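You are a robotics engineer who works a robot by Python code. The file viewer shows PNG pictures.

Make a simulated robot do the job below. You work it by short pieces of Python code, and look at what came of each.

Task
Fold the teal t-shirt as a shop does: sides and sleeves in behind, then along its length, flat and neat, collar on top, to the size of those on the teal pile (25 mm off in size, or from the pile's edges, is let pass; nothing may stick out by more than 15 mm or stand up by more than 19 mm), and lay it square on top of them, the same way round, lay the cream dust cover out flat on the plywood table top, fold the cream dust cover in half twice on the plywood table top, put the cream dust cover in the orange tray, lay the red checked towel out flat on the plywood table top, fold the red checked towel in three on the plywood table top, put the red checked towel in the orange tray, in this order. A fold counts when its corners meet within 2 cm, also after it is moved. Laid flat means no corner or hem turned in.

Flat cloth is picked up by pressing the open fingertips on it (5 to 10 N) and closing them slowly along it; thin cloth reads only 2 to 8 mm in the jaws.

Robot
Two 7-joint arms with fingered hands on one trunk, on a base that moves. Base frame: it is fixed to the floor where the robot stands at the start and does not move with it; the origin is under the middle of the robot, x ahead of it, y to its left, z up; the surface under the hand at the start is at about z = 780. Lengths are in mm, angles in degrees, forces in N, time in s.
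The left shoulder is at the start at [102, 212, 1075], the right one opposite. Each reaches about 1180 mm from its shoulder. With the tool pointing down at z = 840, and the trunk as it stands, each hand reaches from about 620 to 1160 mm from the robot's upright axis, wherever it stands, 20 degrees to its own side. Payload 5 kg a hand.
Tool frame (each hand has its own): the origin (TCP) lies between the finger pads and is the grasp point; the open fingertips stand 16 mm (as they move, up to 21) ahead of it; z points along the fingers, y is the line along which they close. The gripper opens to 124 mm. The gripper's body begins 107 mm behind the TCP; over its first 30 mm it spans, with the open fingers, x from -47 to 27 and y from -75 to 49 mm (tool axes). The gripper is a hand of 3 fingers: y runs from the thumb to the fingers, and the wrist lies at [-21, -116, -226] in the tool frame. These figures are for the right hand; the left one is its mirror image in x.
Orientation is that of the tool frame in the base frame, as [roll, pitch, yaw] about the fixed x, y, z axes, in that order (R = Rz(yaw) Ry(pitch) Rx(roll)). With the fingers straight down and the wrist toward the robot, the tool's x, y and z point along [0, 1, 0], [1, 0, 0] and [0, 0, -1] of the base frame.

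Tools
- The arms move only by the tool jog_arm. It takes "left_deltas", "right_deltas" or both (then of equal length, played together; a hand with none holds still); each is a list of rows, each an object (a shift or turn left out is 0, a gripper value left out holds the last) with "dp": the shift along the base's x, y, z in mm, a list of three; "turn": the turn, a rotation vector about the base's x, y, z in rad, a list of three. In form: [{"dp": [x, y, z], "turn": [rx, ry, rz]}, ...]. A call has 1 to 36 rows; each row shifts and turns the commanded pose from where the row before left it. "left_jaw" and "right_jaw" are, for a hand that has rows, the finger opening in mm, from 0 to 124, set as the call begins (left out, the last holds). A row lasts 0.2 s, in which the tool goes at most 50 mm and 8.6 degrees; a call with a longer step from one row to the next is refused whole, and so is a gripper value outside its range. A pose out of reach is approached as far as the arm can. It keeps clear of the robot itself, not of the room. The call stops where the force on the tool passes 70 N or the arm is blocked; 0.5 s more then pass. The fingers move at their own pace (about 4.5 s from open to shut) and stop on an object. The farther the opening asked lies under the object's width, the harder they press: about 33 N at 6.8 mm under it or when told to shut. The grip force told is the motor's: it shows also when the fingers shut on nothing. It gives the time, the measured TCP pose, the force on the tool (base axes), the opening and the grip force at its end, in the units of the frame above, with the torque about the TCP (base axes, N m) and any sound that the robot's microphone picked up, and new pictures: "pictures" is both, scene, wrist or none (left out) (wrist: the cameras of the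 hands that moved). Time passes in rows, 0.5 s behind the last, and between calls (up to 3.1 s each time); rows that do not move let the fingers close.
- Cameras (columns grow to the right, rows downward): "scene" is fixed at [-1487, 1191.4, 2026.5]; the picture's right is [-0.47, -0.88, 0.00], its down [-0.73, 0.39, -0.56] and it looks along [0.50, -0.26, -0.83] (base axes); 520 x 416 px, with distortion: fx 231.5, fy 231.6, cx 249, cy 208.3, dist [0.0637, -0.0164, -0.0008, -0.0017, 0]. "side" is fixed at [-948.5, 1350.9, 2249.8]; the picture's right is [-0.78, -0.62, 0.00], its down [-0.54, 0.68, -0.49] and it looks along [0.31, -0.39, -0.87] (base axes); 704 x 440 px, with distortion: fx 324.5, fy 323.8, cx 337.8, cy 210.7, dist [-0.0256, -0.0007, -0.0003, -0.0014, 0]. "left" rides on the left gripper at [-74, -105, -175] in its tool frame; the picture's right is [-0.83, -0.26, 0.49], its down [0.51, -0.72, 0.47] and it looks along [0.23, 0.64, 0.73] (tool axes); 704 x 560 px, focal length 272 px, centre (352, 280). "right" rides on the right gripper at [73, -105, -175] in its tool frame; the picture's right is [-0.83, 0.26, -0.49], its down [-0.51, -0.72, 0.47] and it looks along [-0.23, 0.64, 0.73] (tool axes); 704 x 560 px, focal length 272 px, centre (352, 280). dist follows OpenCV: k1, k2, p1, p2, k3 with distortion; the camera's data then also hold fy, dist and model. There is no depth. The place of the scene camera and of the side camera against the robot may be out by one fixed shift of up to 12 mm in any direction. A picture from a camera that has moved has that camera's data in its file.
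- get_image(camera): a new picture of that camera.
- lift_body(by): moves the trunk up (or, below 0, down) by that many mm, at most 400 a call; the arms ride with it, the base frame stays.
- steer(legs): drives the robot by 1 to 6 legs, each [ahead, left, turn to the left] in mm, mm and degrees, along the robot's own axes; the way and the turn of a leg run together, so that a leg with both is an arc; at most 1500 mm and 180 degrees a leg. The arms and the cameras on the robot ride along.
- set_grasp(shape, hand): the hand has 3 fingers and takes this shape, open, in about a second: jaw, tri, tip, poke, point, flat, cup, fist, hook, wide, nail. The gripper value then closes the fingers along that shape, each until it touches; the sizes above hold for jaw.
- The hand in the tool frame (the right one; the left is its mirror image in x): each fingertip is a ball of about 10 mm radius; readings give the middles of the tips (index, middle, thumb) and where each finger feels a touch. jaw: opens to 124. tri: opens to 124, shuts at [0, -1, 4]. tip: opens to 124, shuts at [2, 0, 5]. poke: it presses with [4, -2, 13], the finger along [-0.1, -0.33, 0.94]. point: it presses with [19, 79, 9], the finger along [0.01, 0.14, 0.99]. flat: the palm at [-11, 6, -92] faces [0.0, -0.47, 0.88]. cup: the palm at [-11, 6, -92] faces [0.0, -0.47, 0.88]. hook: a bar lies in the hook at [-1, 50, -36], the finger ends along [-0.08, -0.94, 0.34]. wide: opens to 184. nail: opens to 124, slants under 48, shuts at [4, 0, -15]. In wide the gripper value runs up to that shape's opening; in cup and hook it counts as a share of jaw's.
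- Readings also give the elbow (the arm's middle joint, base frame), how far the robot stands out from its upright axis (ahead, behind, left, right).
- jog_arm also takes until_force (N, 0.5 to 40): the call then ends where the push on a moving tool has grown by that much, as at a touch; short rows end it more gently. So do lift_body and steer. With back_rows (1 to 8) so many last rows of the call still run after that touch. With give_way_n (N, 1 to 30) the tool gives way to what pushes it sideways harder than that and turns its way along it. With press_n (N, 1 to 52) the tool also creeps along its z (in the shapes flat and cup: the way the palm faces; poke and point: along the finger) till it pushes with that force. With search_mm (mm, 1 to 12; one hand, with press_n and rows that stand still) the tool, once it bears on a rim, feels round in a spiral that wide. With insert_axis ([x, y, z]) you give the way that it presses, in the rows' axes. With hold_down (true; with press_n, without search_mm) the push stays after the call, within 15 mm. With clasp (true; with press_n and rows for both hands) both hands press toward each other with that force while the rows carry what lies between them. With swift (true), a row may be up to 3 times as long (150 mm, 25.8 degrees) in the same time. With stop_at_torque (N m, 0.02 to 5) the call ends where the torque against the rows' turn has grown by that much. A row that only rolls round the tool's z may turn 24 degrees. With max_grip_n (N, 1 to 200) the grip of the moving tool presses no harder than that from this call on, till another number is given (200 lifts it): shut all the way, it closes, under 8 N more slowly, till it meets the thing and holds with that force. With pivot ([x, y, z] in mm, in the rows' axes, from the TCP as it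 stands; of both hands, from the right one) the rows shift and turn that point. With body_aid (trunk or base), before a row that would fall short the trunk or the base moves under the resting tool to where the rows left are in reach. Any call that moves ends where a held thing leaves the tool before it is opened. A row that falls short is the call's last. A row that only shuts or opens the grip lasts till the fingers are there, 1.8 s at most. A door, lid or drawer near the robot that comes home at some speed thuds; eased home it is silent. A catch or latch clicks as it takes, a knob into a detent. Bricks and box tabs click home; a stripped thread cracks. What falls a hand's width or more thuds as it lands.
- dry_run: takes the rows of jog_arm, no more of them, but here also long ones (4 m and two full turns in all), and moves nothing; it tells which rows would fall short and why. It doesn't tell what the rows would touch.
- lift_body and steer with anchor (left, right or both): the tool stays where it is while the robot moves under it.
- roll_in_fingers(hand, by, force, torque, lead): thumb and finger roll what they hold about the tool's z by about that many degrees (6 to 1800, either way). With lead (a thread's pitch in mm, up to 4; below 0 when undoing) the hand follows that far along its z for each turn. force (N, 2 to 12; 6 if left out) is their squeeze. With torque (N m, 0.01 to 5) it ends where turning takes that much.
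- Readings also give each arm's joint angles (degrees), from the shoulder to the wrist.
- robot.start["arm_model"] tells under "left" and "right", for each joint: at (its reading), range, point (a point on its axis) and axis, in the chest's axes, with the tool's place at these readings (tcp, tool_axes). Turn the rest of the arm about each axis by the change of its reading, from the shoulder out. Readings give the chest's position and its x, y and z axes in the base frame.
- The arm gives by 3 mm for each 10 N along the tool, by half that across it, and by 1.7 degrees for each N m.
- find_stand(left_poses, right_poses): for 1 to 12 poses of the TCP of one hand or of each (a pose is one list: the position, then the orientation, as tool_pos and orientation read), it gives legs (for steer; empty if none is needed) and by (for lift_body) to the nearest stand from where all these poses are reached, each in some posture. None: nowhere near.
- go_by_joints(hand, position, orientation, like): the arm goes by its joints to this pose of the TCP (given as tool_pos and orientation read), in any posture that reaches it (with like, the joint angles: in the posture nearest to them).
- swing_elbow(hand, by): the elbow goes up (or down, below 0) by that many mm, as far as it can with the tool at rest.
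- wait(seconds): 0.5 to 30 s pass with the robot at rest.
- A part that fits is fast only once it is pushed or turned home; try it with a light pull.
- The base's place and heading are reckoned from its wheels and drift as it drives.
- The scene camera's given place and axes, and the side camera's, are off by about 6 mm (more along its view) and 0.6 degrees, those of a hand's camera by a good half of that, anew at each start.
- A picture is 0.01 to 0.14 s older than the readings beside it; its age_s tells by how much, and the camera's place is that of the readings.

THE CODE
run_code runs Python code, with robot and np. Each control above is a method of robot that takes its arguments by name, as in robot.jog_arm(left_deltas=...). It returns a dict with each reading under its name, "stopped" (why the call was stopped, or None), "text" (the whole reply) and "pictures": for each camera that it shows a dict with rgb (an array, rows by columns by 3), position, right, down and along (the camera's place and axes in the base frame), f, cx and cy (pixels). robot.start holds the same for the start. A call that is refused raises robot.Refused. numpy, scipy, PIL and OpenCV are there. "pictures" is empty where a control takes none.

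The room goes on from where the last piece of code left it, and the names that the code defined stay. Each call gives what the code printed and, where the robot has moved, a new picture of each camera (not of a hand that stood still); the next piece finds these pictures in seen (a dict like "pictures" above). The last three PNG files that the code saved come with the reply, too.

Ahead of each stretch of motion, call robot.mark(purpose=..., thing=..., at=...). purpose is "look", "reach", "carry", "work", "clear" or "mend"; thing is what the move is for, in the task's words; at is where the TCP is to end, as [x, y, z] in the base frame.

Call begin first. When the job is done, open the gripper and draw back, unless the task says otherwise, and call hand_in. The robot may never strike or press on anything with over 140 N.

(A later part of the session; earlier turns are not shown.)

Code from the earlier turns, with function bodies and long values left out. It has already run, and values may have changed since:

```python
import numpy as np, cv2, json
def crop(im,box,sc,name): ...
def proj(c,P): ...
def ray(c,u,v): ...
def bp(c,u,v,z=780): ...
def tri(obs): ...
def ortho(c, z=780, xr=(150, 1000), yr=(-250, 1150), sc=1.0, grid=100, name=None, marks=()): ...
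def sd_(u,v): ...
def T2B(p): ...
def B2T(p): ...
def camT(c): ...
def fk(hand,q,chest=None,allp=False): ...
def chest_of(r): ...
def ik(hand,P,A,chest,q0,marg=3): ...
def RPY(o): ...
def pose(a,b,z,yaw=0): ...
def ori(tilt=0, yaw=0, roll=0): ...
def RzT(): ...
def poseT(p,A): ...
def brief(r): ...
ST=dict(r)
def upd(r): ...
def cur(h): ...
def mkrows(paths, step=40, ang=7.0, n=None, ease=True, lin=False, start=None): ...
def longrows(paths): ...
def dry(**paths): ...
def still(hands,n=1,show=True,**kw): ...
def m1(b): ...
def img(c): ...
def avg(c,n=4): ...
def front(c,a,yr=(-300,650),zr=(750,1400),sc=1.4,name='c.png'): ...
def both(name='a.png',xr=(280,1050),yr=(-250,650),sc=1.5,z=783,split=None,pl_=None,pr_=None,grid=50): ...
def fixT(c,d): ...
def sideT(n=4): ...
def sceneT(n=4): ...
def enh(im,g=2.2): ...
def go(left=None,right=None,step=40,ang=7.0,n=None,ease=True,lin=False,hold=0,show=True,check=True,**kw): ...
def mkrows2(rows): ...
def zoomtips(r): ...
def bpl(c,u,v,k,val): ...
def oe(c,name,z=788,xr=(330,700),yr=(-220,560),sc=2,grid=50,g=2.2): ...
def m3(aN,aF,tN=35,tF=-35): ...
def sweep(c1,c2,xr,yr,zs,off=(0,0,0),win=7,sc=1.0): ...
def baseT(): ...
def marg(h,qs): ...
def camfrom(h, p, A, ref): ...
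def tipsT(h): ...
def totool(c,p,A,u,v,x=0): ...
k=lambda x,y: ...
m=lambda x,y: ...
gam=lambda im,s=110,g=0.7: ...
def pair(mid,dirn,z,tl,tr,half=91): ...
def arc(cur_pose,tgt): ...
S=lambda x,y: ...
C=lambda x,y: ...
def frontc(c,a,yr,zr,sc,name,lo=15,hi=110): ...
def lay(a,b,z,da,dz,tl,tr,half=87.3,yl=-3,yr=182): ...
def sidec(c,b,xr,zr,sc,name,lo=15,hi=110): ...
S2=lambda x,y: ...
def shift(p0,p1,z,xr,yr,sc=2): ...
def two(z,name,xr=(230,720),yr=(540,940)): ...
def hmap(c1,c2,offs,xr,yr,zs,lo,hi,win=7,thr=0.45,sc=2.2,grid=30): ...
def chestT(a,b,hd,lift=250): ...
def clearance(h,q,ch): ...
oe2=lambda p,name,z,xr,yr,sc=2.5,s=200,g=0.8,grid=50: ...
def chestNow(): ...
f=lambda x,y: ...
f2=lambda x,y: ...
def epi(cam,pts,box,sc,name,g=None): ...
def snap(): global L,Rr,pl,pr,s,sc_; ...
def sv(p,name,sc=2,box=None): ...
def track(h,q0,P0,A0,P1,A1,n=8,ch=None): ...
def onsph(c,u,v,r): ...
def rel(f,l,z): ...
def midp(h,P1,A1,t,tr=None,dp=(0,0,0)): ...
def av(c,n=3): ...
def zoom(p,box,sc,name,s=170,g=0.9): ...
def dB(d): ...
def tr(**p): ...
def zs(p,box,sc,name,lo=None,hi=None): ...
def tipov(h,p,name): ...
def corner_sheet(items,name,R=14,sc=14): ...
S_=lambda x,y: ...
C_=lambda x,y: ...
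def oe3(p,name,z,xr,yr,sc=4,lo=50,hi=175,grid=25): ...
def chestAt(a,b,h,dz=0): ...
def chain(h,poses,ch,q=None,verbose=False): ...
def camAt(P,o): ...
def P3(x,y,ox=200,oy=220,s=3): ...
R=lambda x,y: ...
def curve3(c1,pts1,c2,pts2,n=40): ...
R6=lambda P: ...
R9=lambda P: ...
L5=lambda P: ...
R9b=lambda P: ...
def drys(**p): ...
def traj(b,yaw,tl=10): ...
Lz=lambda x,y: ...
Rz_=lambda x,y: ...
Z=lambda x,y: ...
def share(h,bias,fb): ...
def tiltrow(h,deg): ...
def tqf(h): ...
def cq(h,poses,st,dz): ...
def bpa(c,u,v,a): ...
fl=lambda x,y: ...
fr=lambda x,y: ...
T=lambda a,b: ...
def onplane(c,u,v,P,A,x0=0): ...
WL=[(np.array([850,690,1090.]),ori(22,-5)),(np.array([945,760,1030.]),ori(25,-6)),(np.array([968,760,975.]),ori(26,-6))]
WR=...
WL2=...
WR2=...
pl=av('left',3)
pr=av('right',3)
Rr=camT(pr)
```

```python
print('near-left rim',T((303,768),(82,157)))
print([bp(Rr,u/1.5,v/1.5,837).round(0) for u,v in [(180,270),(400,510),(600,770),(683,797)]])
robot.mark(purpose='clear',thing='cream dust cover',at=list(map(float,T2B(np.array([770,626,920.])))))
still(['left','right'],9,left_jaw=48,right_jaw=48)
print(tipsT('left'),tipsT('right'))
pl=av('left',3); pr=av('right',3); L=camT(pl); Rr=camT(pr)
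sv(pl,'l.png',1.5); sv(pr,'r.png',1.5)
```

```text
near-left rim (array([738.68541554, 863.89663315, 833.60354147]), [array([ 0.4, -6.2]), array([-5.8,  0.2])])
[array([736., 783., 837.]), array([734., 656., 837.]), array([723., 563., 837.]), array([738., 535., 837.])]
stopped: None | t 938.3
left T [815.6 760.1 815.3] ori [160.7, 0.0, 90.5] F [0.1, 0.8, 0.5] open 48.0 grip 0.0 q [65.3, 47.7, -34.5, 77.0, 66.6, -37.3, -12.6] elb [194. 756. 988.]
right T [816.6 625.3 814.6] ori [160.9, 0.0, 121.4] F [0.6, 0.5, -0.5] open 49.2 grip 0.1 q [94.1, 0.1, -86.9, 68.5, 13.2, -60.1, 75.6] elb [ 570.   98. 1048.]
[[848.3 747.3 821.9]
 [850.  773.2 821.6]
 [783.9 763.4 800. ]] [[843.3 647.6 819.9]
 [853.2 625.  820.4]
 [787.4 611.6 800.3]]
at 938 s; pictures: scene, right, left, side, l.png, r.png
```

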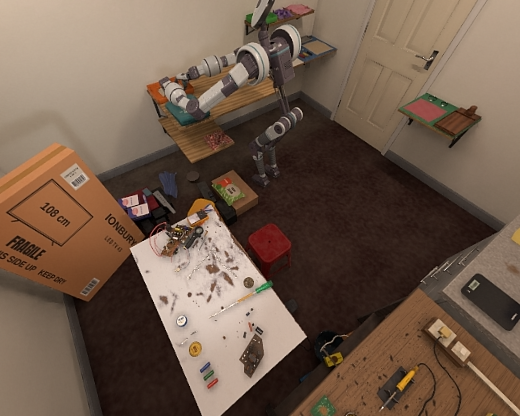

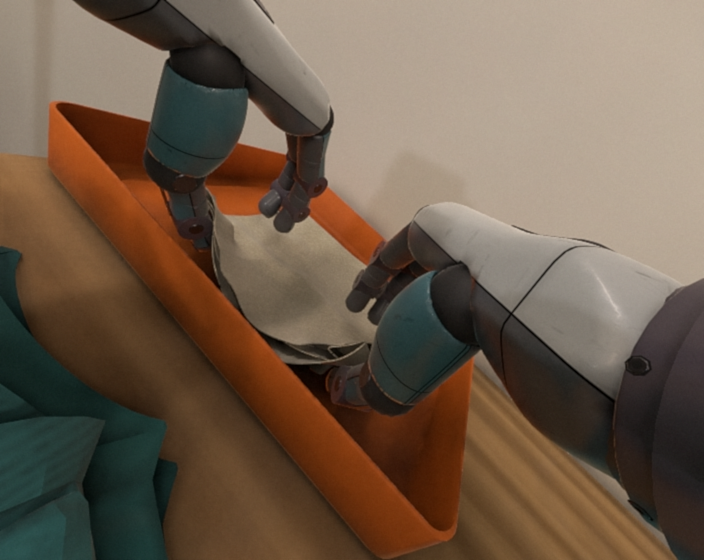

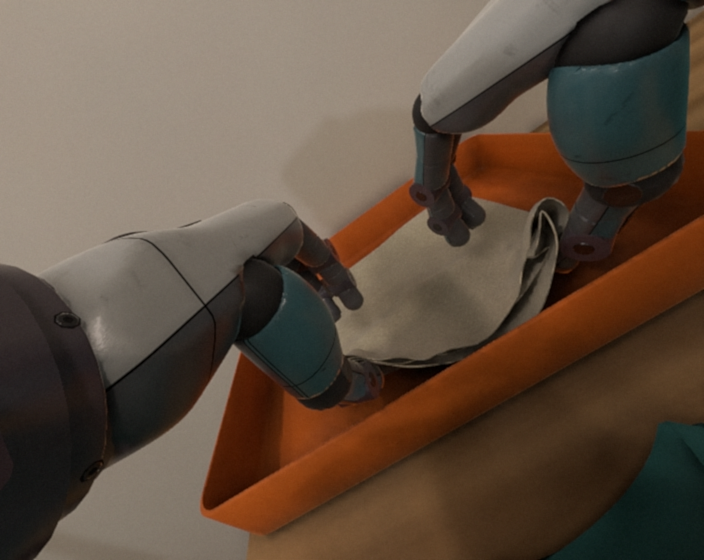

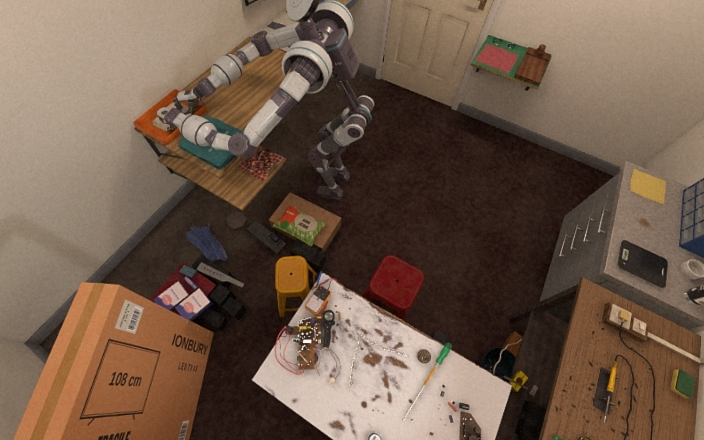

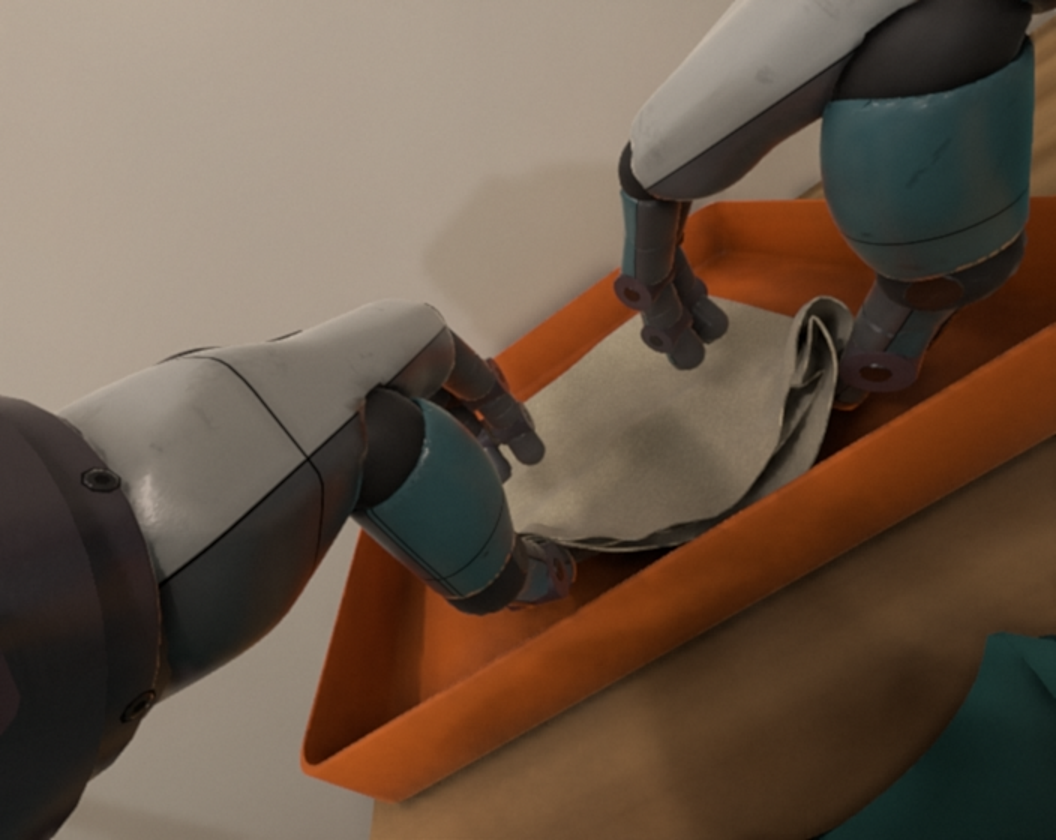

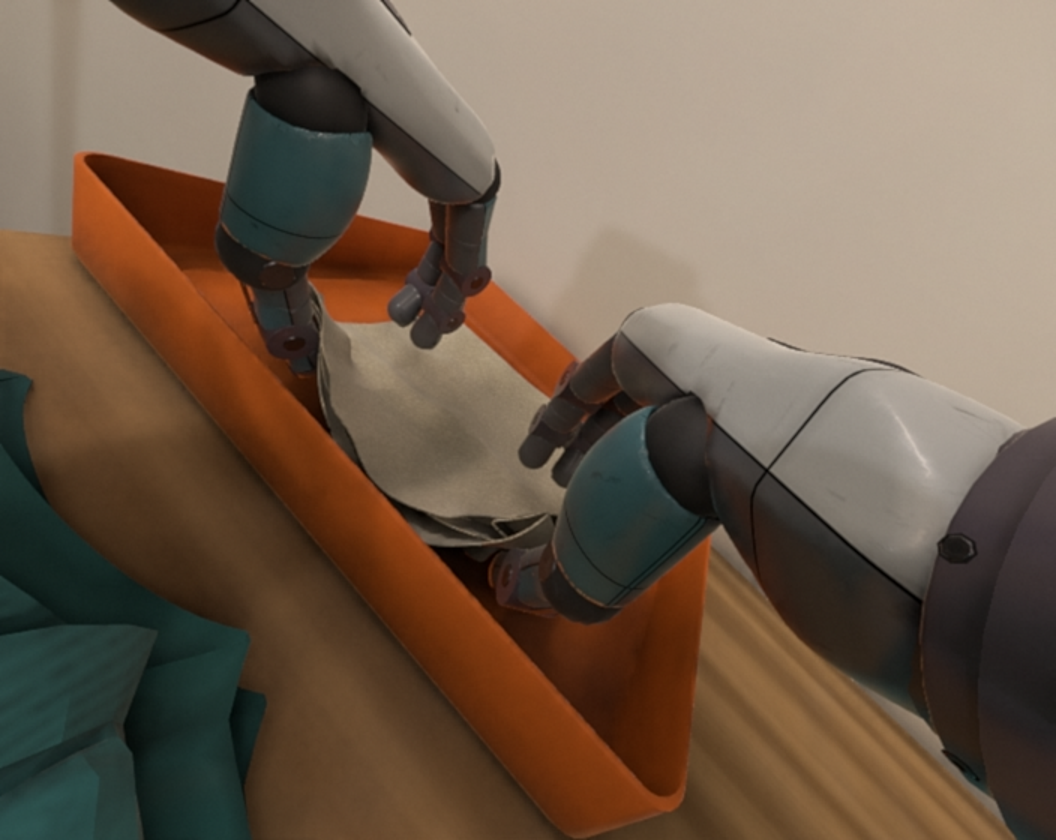

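```python
WL=[(np.array([809,780,818.]),ori(16,-6)),(np.array([806,812,822.]),ori(14,-6)),(np.array([803,816,860.]),ori(12,-8)),(np.array([800,800,915.]),ori(5,-12))]
WR=[(np.array([810,612,818.]),ori(16,24)),(np.array([808,582,822.]),ori(14,22)),(np.array([805,578,860.]),ori(12,22)),(np.array([800,590,915.]),ori(5,22))]
go(left=WL,right=WR,step=12,left_jaw=48,right_jaw=48)
pl=av('left',3); pr=av('right',3); L=camT(pl); Rr=camT(pr)
oe3(pl,'ol.png',792,(720,1020),(545,845),sc=3,lo=20,hi=170)
oe3(pr,'or.png',792,(720,1020),(545,845),sc=3,lo=20,hi=170)
```

```text
stopped: None | t 941.8
left T [799.4 799.9 914.9] ori [175.2, 0.2, 84.1] F [0.1, 1.0, 0.2] open 48.0 grip 0.0 q [80.8, 49.2, -38.5, 71.0, 74.2, -61.8, -19.9] elb [ 242.  776. 1059.]
right T [799.8 589.7 915.3] ori [174.8, 0.1, 118.1] F [0.4, 0.0, 0.0] open 49.2 grip 0.1 q [101.8, 2.3, -80.4, 74.1, 34.5, -74.6, 65.7] elb [ 598.   85. 1110.]
at 942 s; pictures: scene, right, left, side, ol.png, or.png
```

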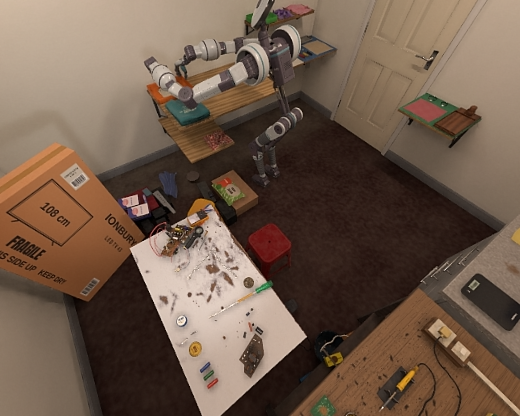

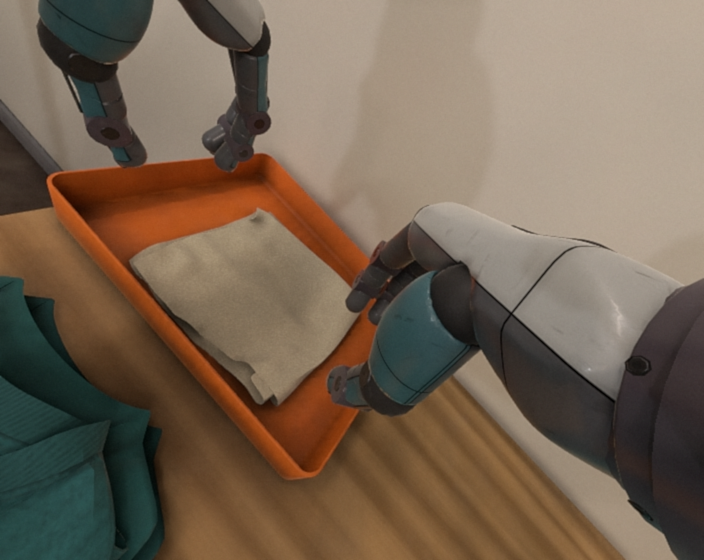

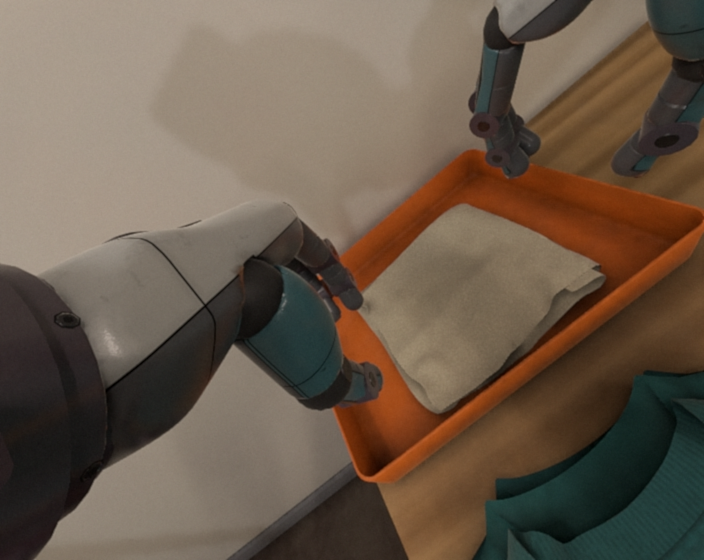

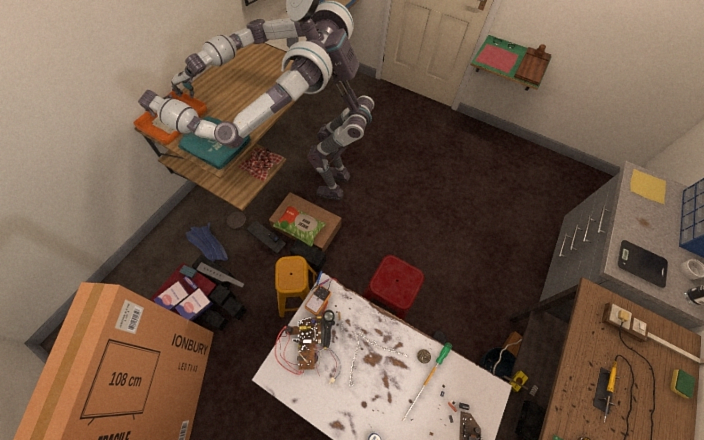

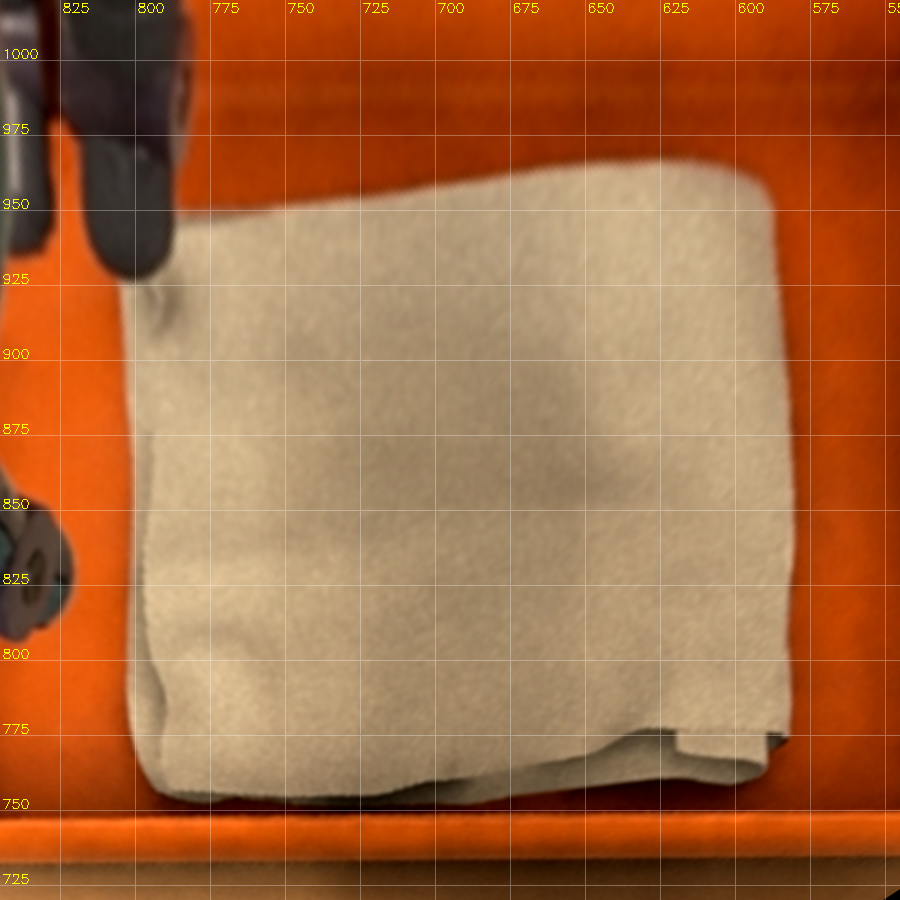

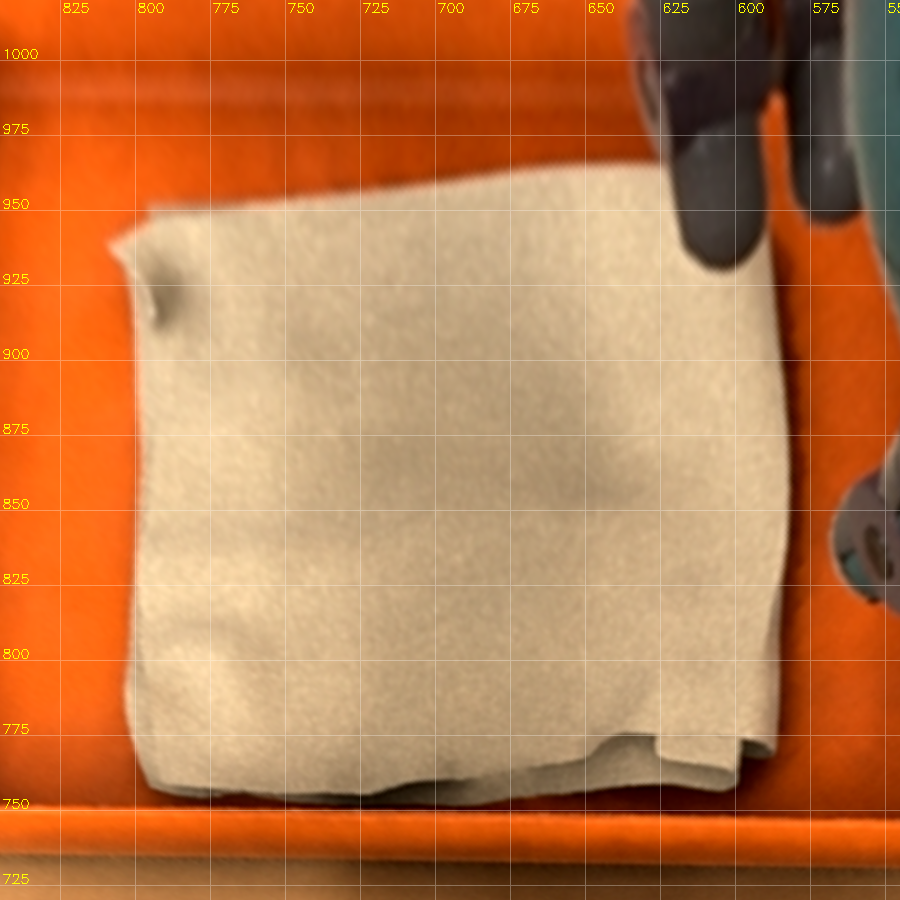

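```python
pl=av('left',6); pr=av('right',6); L=camT(pl); Rr=camT(pr)
zs(pl,(345,280,495,425),7,'l.png',20,160)
zs(pr,(120,190,290,310),7,'r.png',20,160)
```

```text
at 942 s; pictures: l.png, r.png
```

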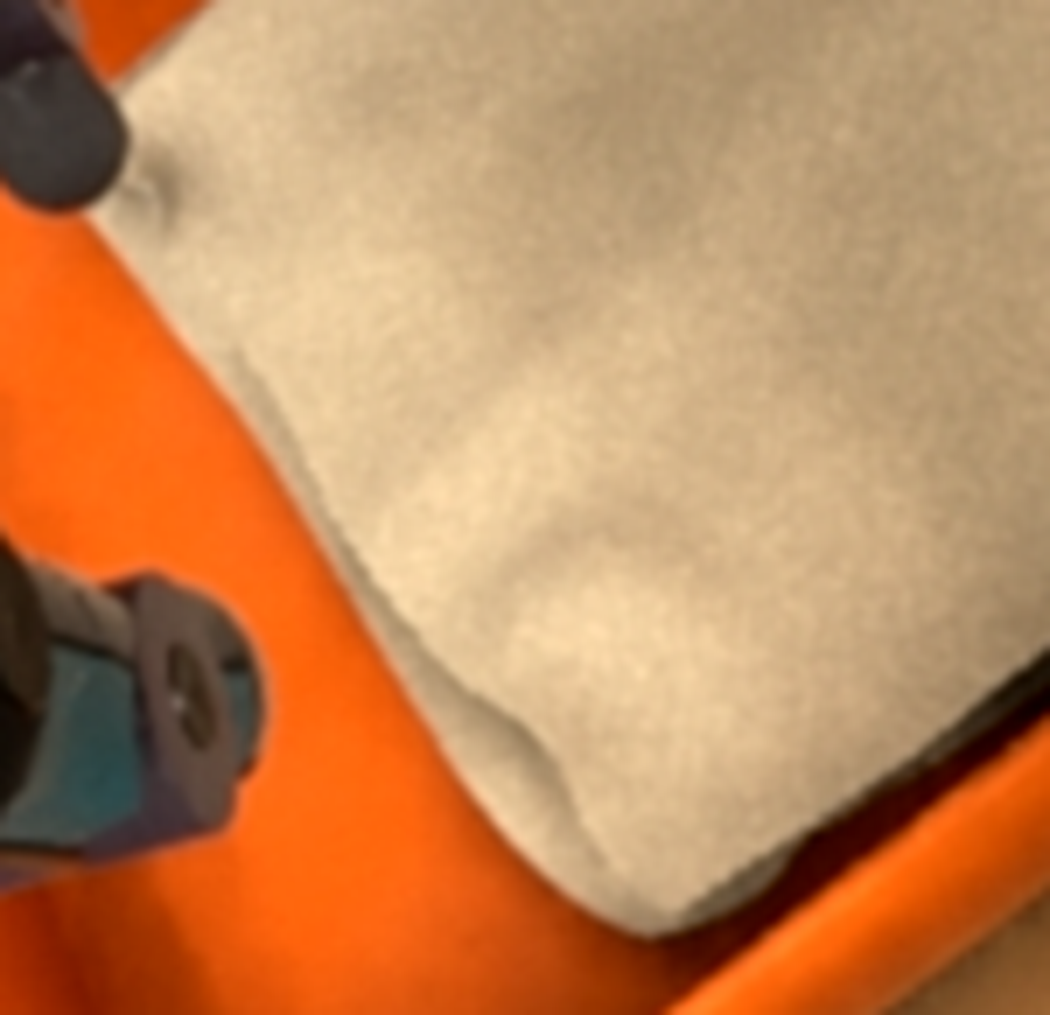

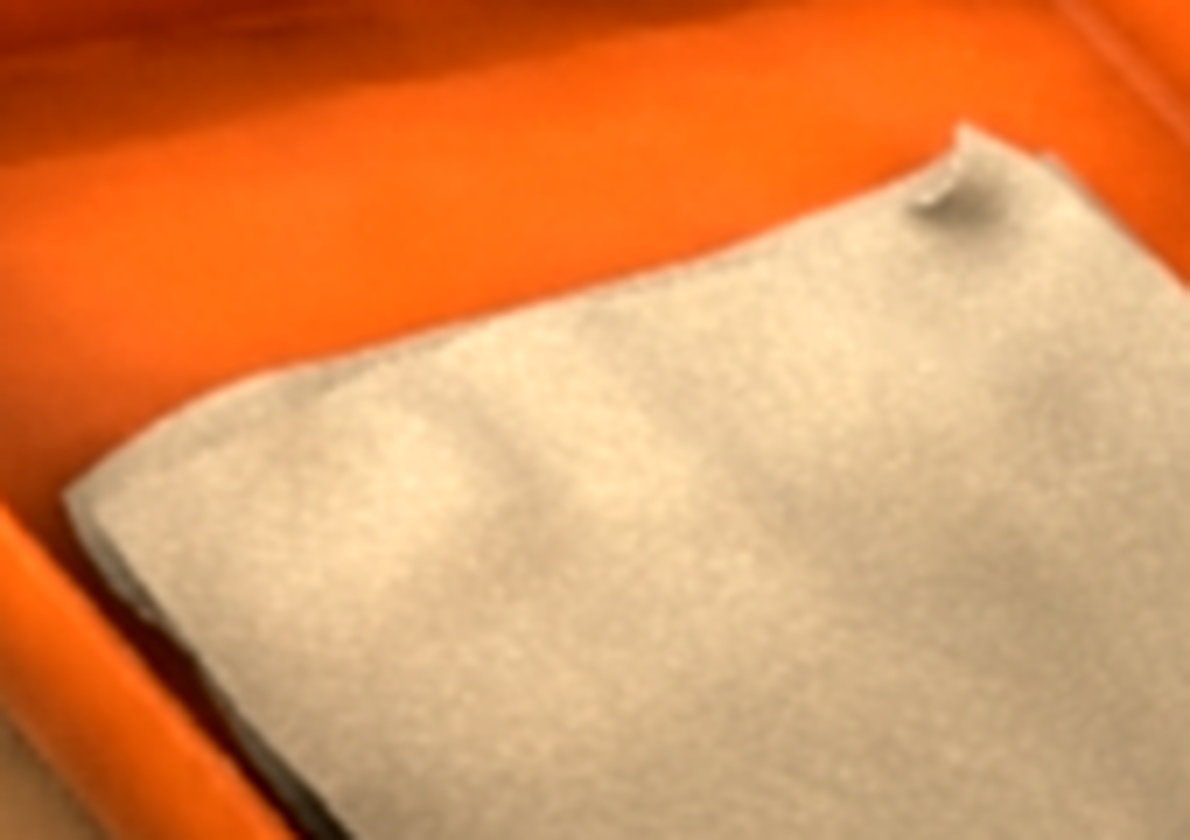

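```python
robot.mark(purpose='reach',thing='cream dust cover',at=list(map(float,T2B(np.array([860,780,805.])))))
go(left=[(np.array([845,782,880.]),ori(2,-3))],step=8,left_jaw=106,hold=3)
pl=av('left',6); pr=av('right',6); L=camT(pl); Rr=camT(pr)
oe3(pl,'ol.png',792,(880,980),(740,840),sc=9,lo=20,hi=170,grid=10)
oe3(pr,'or.png',792,(880,980),(740,840),sc=9,lo=20,hi=170,grid=10)
```

```text
stopped: None | t 944.5
left T [845.9 781.6 879.2] ori [177.9, -0.1, 93.3] F [-0.3, 0.7, 0.6] open 106.8 grip 0.2 q [83.4, 43.0, -41.9, 65.5, 63.2, -60.2, -8.2] elb [ 288.  747. 1050.]
right T [799.9 589.8 915.3] ori [174.7, 0.1, 118.0] F [0.6, -0.1, 0.1] open 49.2 grip 0.0 q [101.8, 2.3, -80.4, 74.2, 34.4, -74.6, 65.8] elb [ 598.   85. 1110.]
at 945 s; pictures: scene, left, side, ol.png, or.png
```

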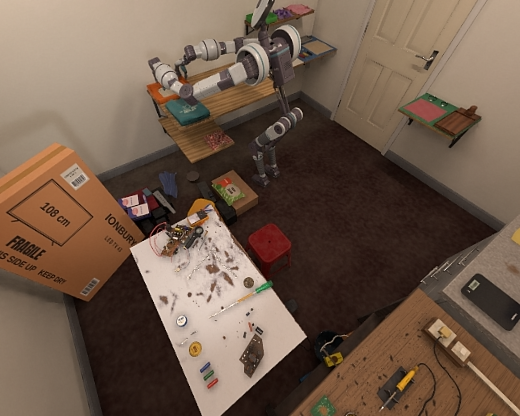

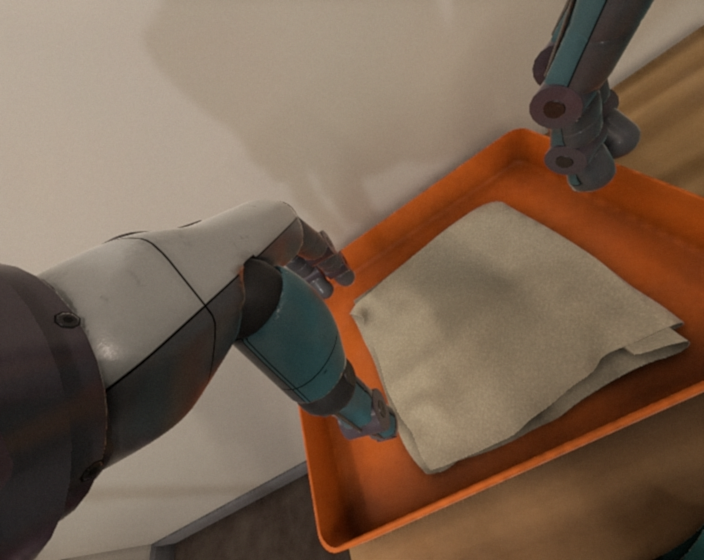

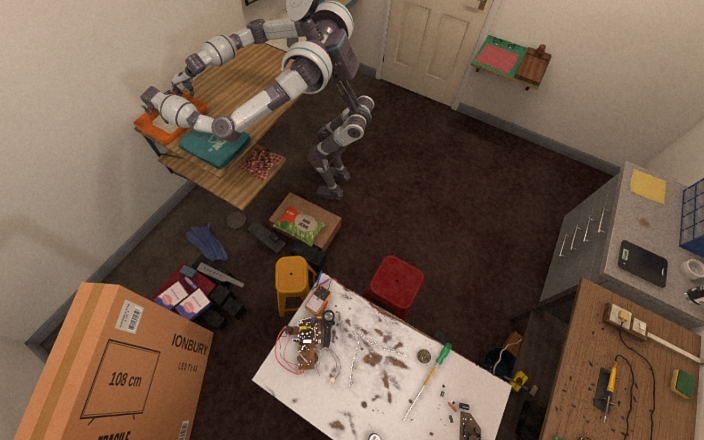

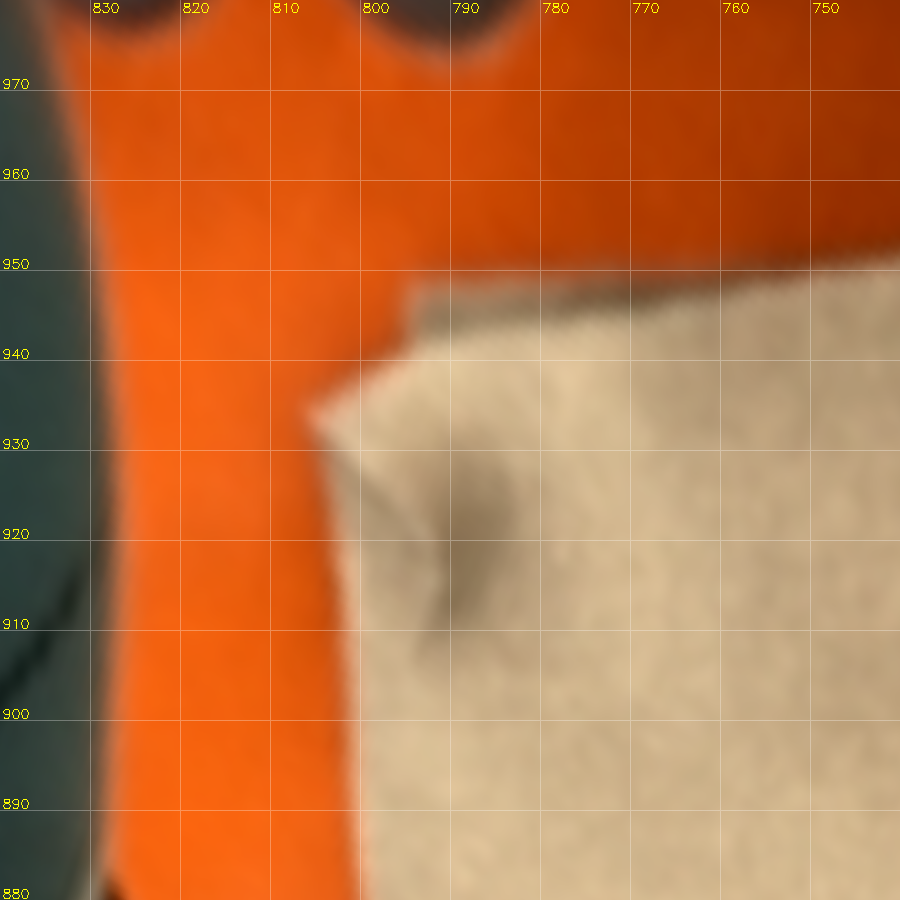

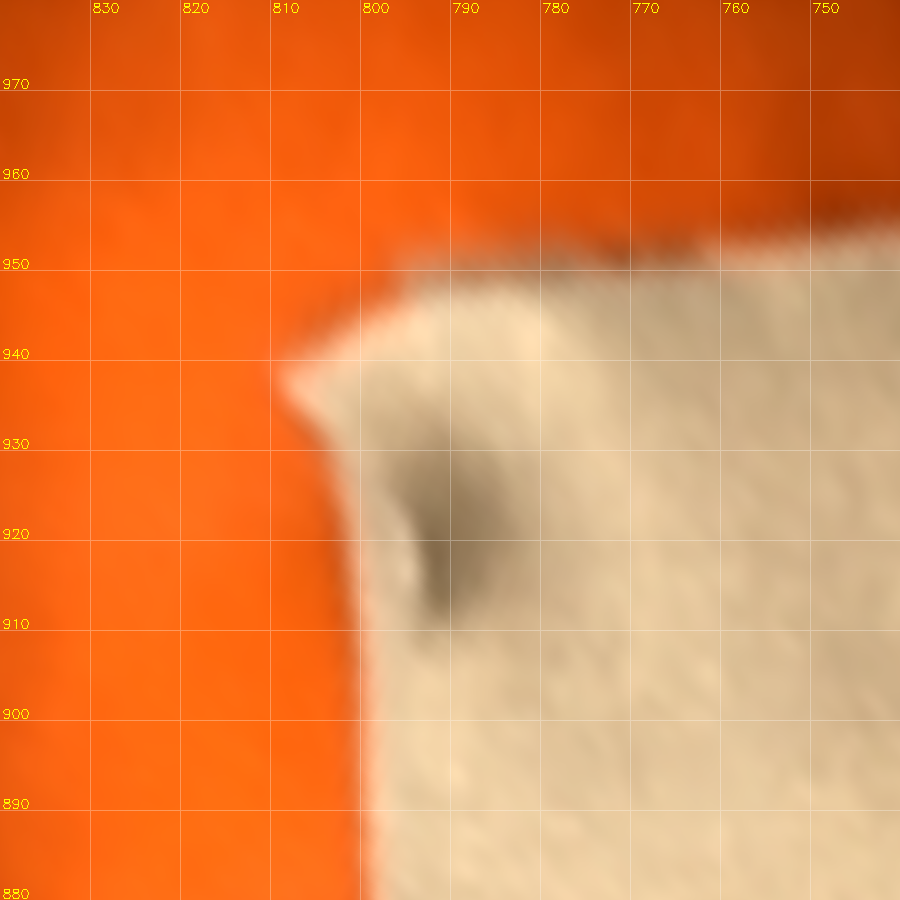

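```python
go(left=[(np.array([847,777,808.]),ori(1.5,0))],step=15,left_jaw=106)
bL=tqf('left')
still(['left'],6,press_n=5,left_jaw=106); print(share('left',*bL),tipsT('left'))
```

```text
stopped: None | t 946.3
left T [846.5 776.3 808.2] ori [178.7, 0.3, 96.1] F [0.0, 0.6, 0.5] open 106.8 grip 0.1 q [80.1, 41.0, -43.3, 62.4, 60.7, -55.1, -6.0] elb [ 288.  733. 1026.]
right T [799.9 589.8 915. ] ori [174.7, 0.1, 118.0] F [0.6, 0.0, -0.1] open 49.2 grip 0.0 q [101.7, 2.3, -80.5, 74.1, 34.4, -74.6, 65.8] elb [ 598.   85. 1110.]
stopped: None | t 947.7
left T [846.6 776.7 800.5] ori [178.9, 0.2, 96.1] F [0.4, 1.0, 3.3] open 106.8 grip 0.1 q [79.8, 40.6, -43.3, 61.6, 60.7, -54.7, -6.5] elb [ 289.  731. 1023.]
right T [799.6 589.5 915.6] ori [174.7, 0.1, 118.0] F [0.5, 0.0, -0.1] open 49.2 grip 0.0 q [101.7, 2.3, -80.5, 74.1, 34.4, -74.6, 65.8] elb [ 598.   85. 1110.]
(-60.2, 2.8) [[908.9 767.6 797.4]
 [910.3 791.8 795.8]
 [782.4 777.4 794.8]]
at 948 s; pictures: scene, left, side
```

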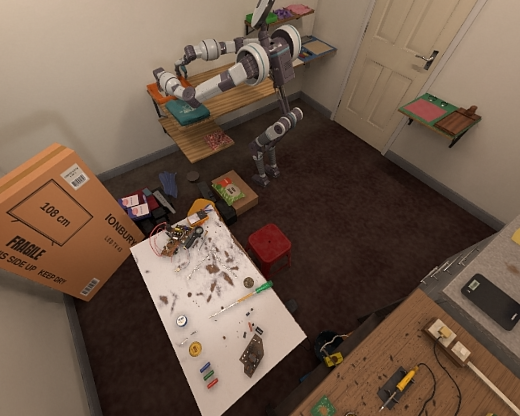

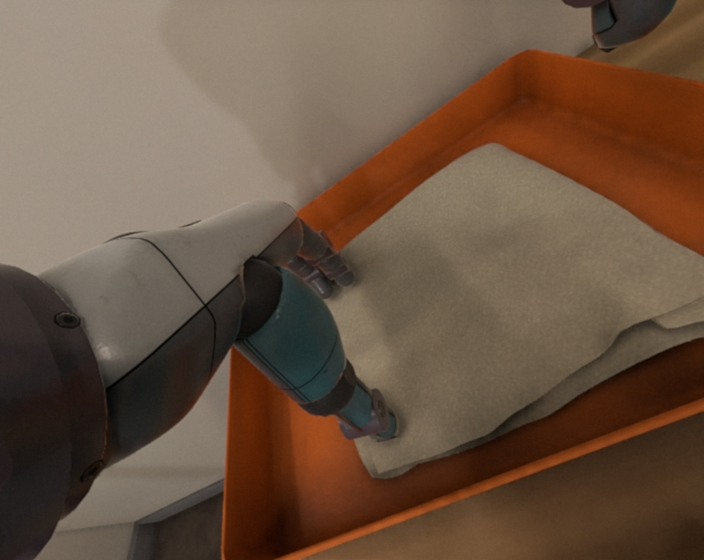

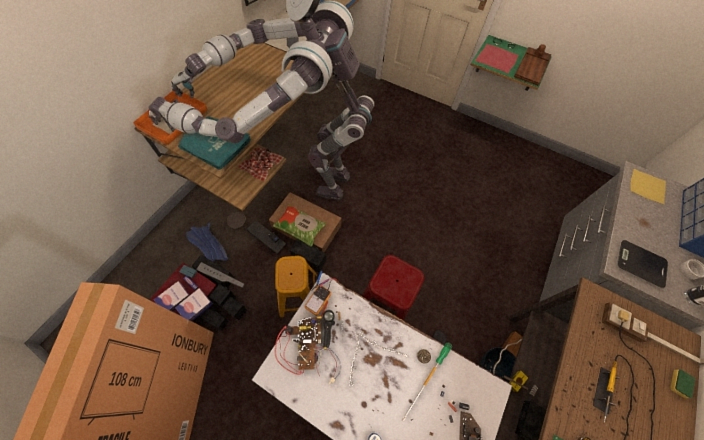

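```python
robot.mark(purpose='work',thing='cream dust cover',at=list(map(float,T2B(np.array([856,777,800.])))))
r=upd(robot.jog_arm(left_deltas=[{'turn':tiltrow('left',-0.45)}]*2+[{'dp':[0,0,0]}]*4,press_n=6,left_jaw=106)); print(share('left',*bL),tipsT('left'))
print([l for l in ST['text'].split('\n') if 'touch' in l or 'feel' in l])
```

```text
(-17.5, 5.3) [[909.1 768.1 795.8]
 [910.  792.2 795.1]
 [782.6 777.5 794.5]]
[]
at 949 s; pictures: scene, side
```

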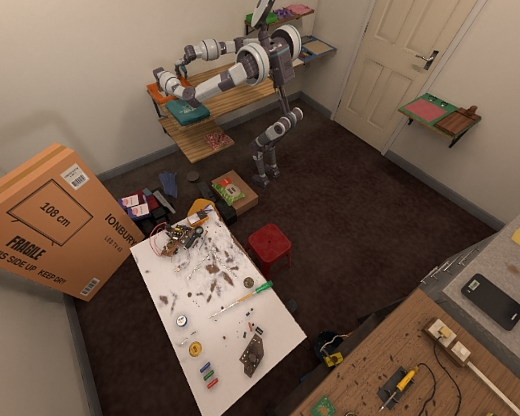

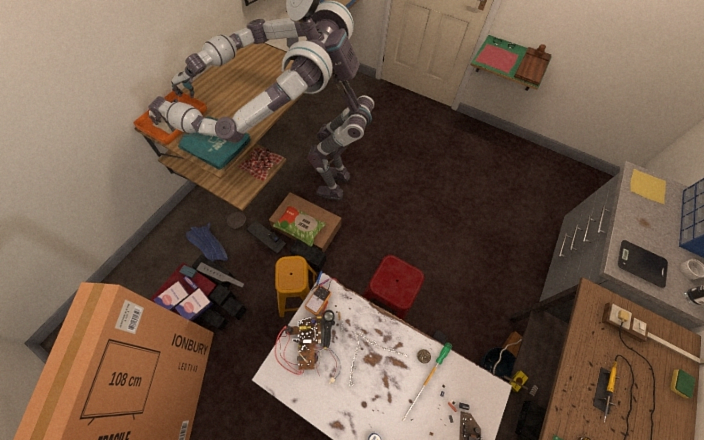

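```python
r=upd(robot.jog_arm(left_deltas=[{'dp':dB([2.2,0,0])}]*4+[{'dp':[0,0,0]}]*4,press_n=6,left_jaw=124)); brief(r); print(share('left',*bL),tipsT('left'))
pr=av('right',4); pl=av('left',3)
oe3(pr,'or.png',792,(740,980),(700,840),sc=4,lo=20,hi=170,grid=10)
```

```text
stopped: None | t 951.5
left T [855.9 777.2 798.2] ori [179.4, -0.2, 96.3] F [0.2, 0.5, 6.9] open 117.9 grip 0.0 q [81.0, 39.1, -43.7, 59.1, 60.0, -54.8, -7.2] elb [ 301.  723. 1025.]
right T [799.4 589.4 915.7] ori [174.7, 0.1, 118.0] F [0.5, 0.0, -0.1] open 49.2 grip 0.0 q [101.7, 2.3, -80.5, 74.1, 34.4, -74.6, 65.8] elb [ 598.   85. 1110.]
(-25.5, 6.4) [[927.5 768.1 794.9]
 [926.1 791.8 794.8]
 [784.1 776.5 796.2]]
at 954 s; pictures: scene, left, side, or.png
```

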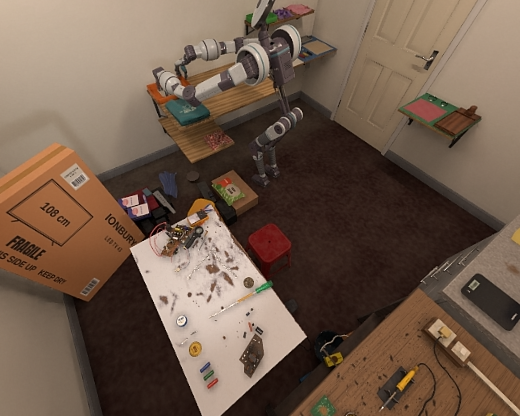

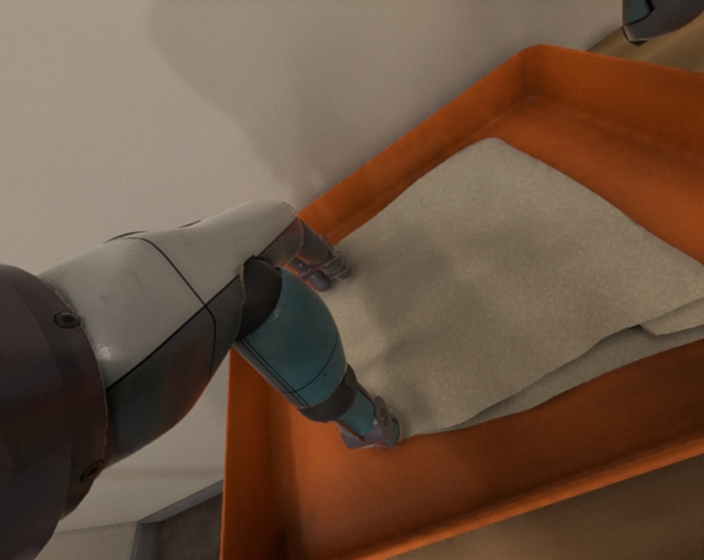

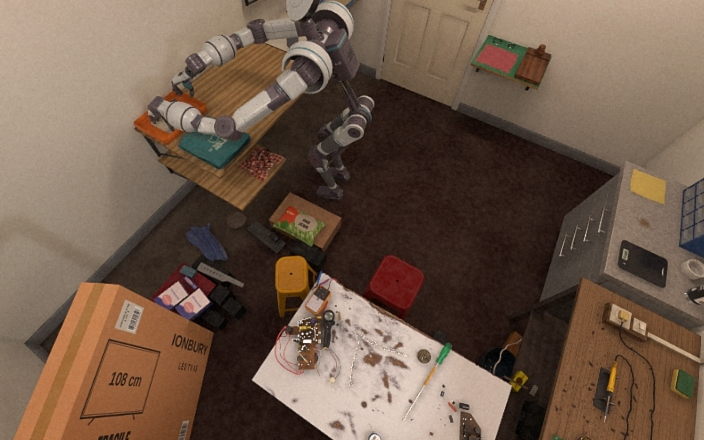

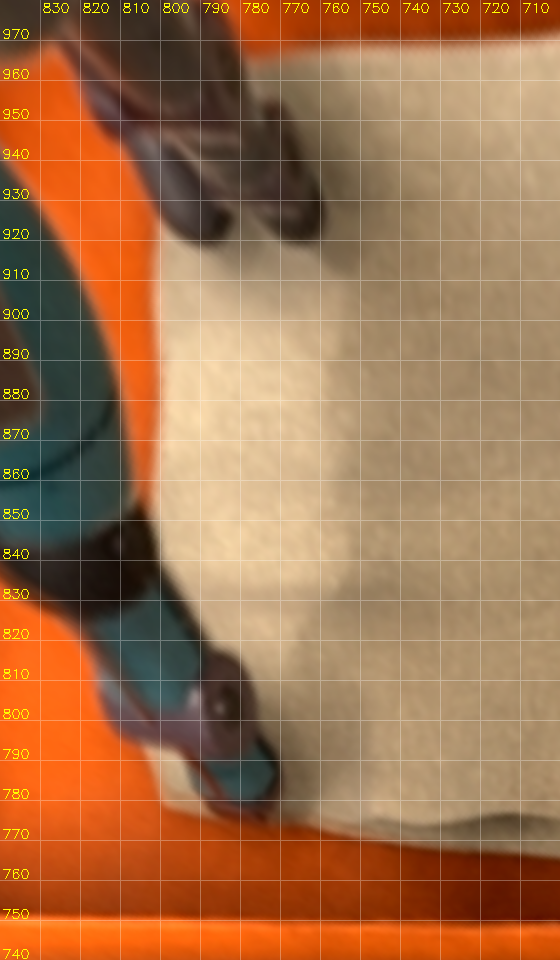

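```python
robot.mark(purpose='clear',thing='cream dust cover',at=list(map(float,T2B(np.array([835,790,900.])))))
go(left=[(np.array([855,777,830.]),ori(1.5,0)),(np.array([850,790,895.]),ori(3,-4))],step=15,left_jaw=118)
pl=av('left',6); pr=av('right',6); L=camT(pl); Rr=camT(pr)
oe3(pl,'ol.png',792,(740,1000),(570,830),sc=3.6,lo=20,hi=170,grid=20)
oe3(pr,'or.png',792,(740,1000),(570,830),sc=3.6,lo=20,hi=170,grid=20)
```

```text
stopped: None | t 957.2
left T [849.4 789.9 891.8] ori [177.2, 0.3, 92.4] F [-0.1, 0.8, 0.3] open 117.0 grip 0.1 q [84.1, 42.5, -40.5, 63.9, 64.4, -60.9, -11.1] elb [ 291.  745. 1054.]
right T [799.8 589.8 915.3] ori [174.7, 0.1, 118.0] F [0.4, 0.1, 0.0] open 49.2 grip 0.1 q [101.8, 2.3, -80.5, 74.1, 34.4, -74.6, 65.8] elb [ 598.   85. 1110.]
at 957 s; pictures: scene, left, side, ol.png, or.png
```

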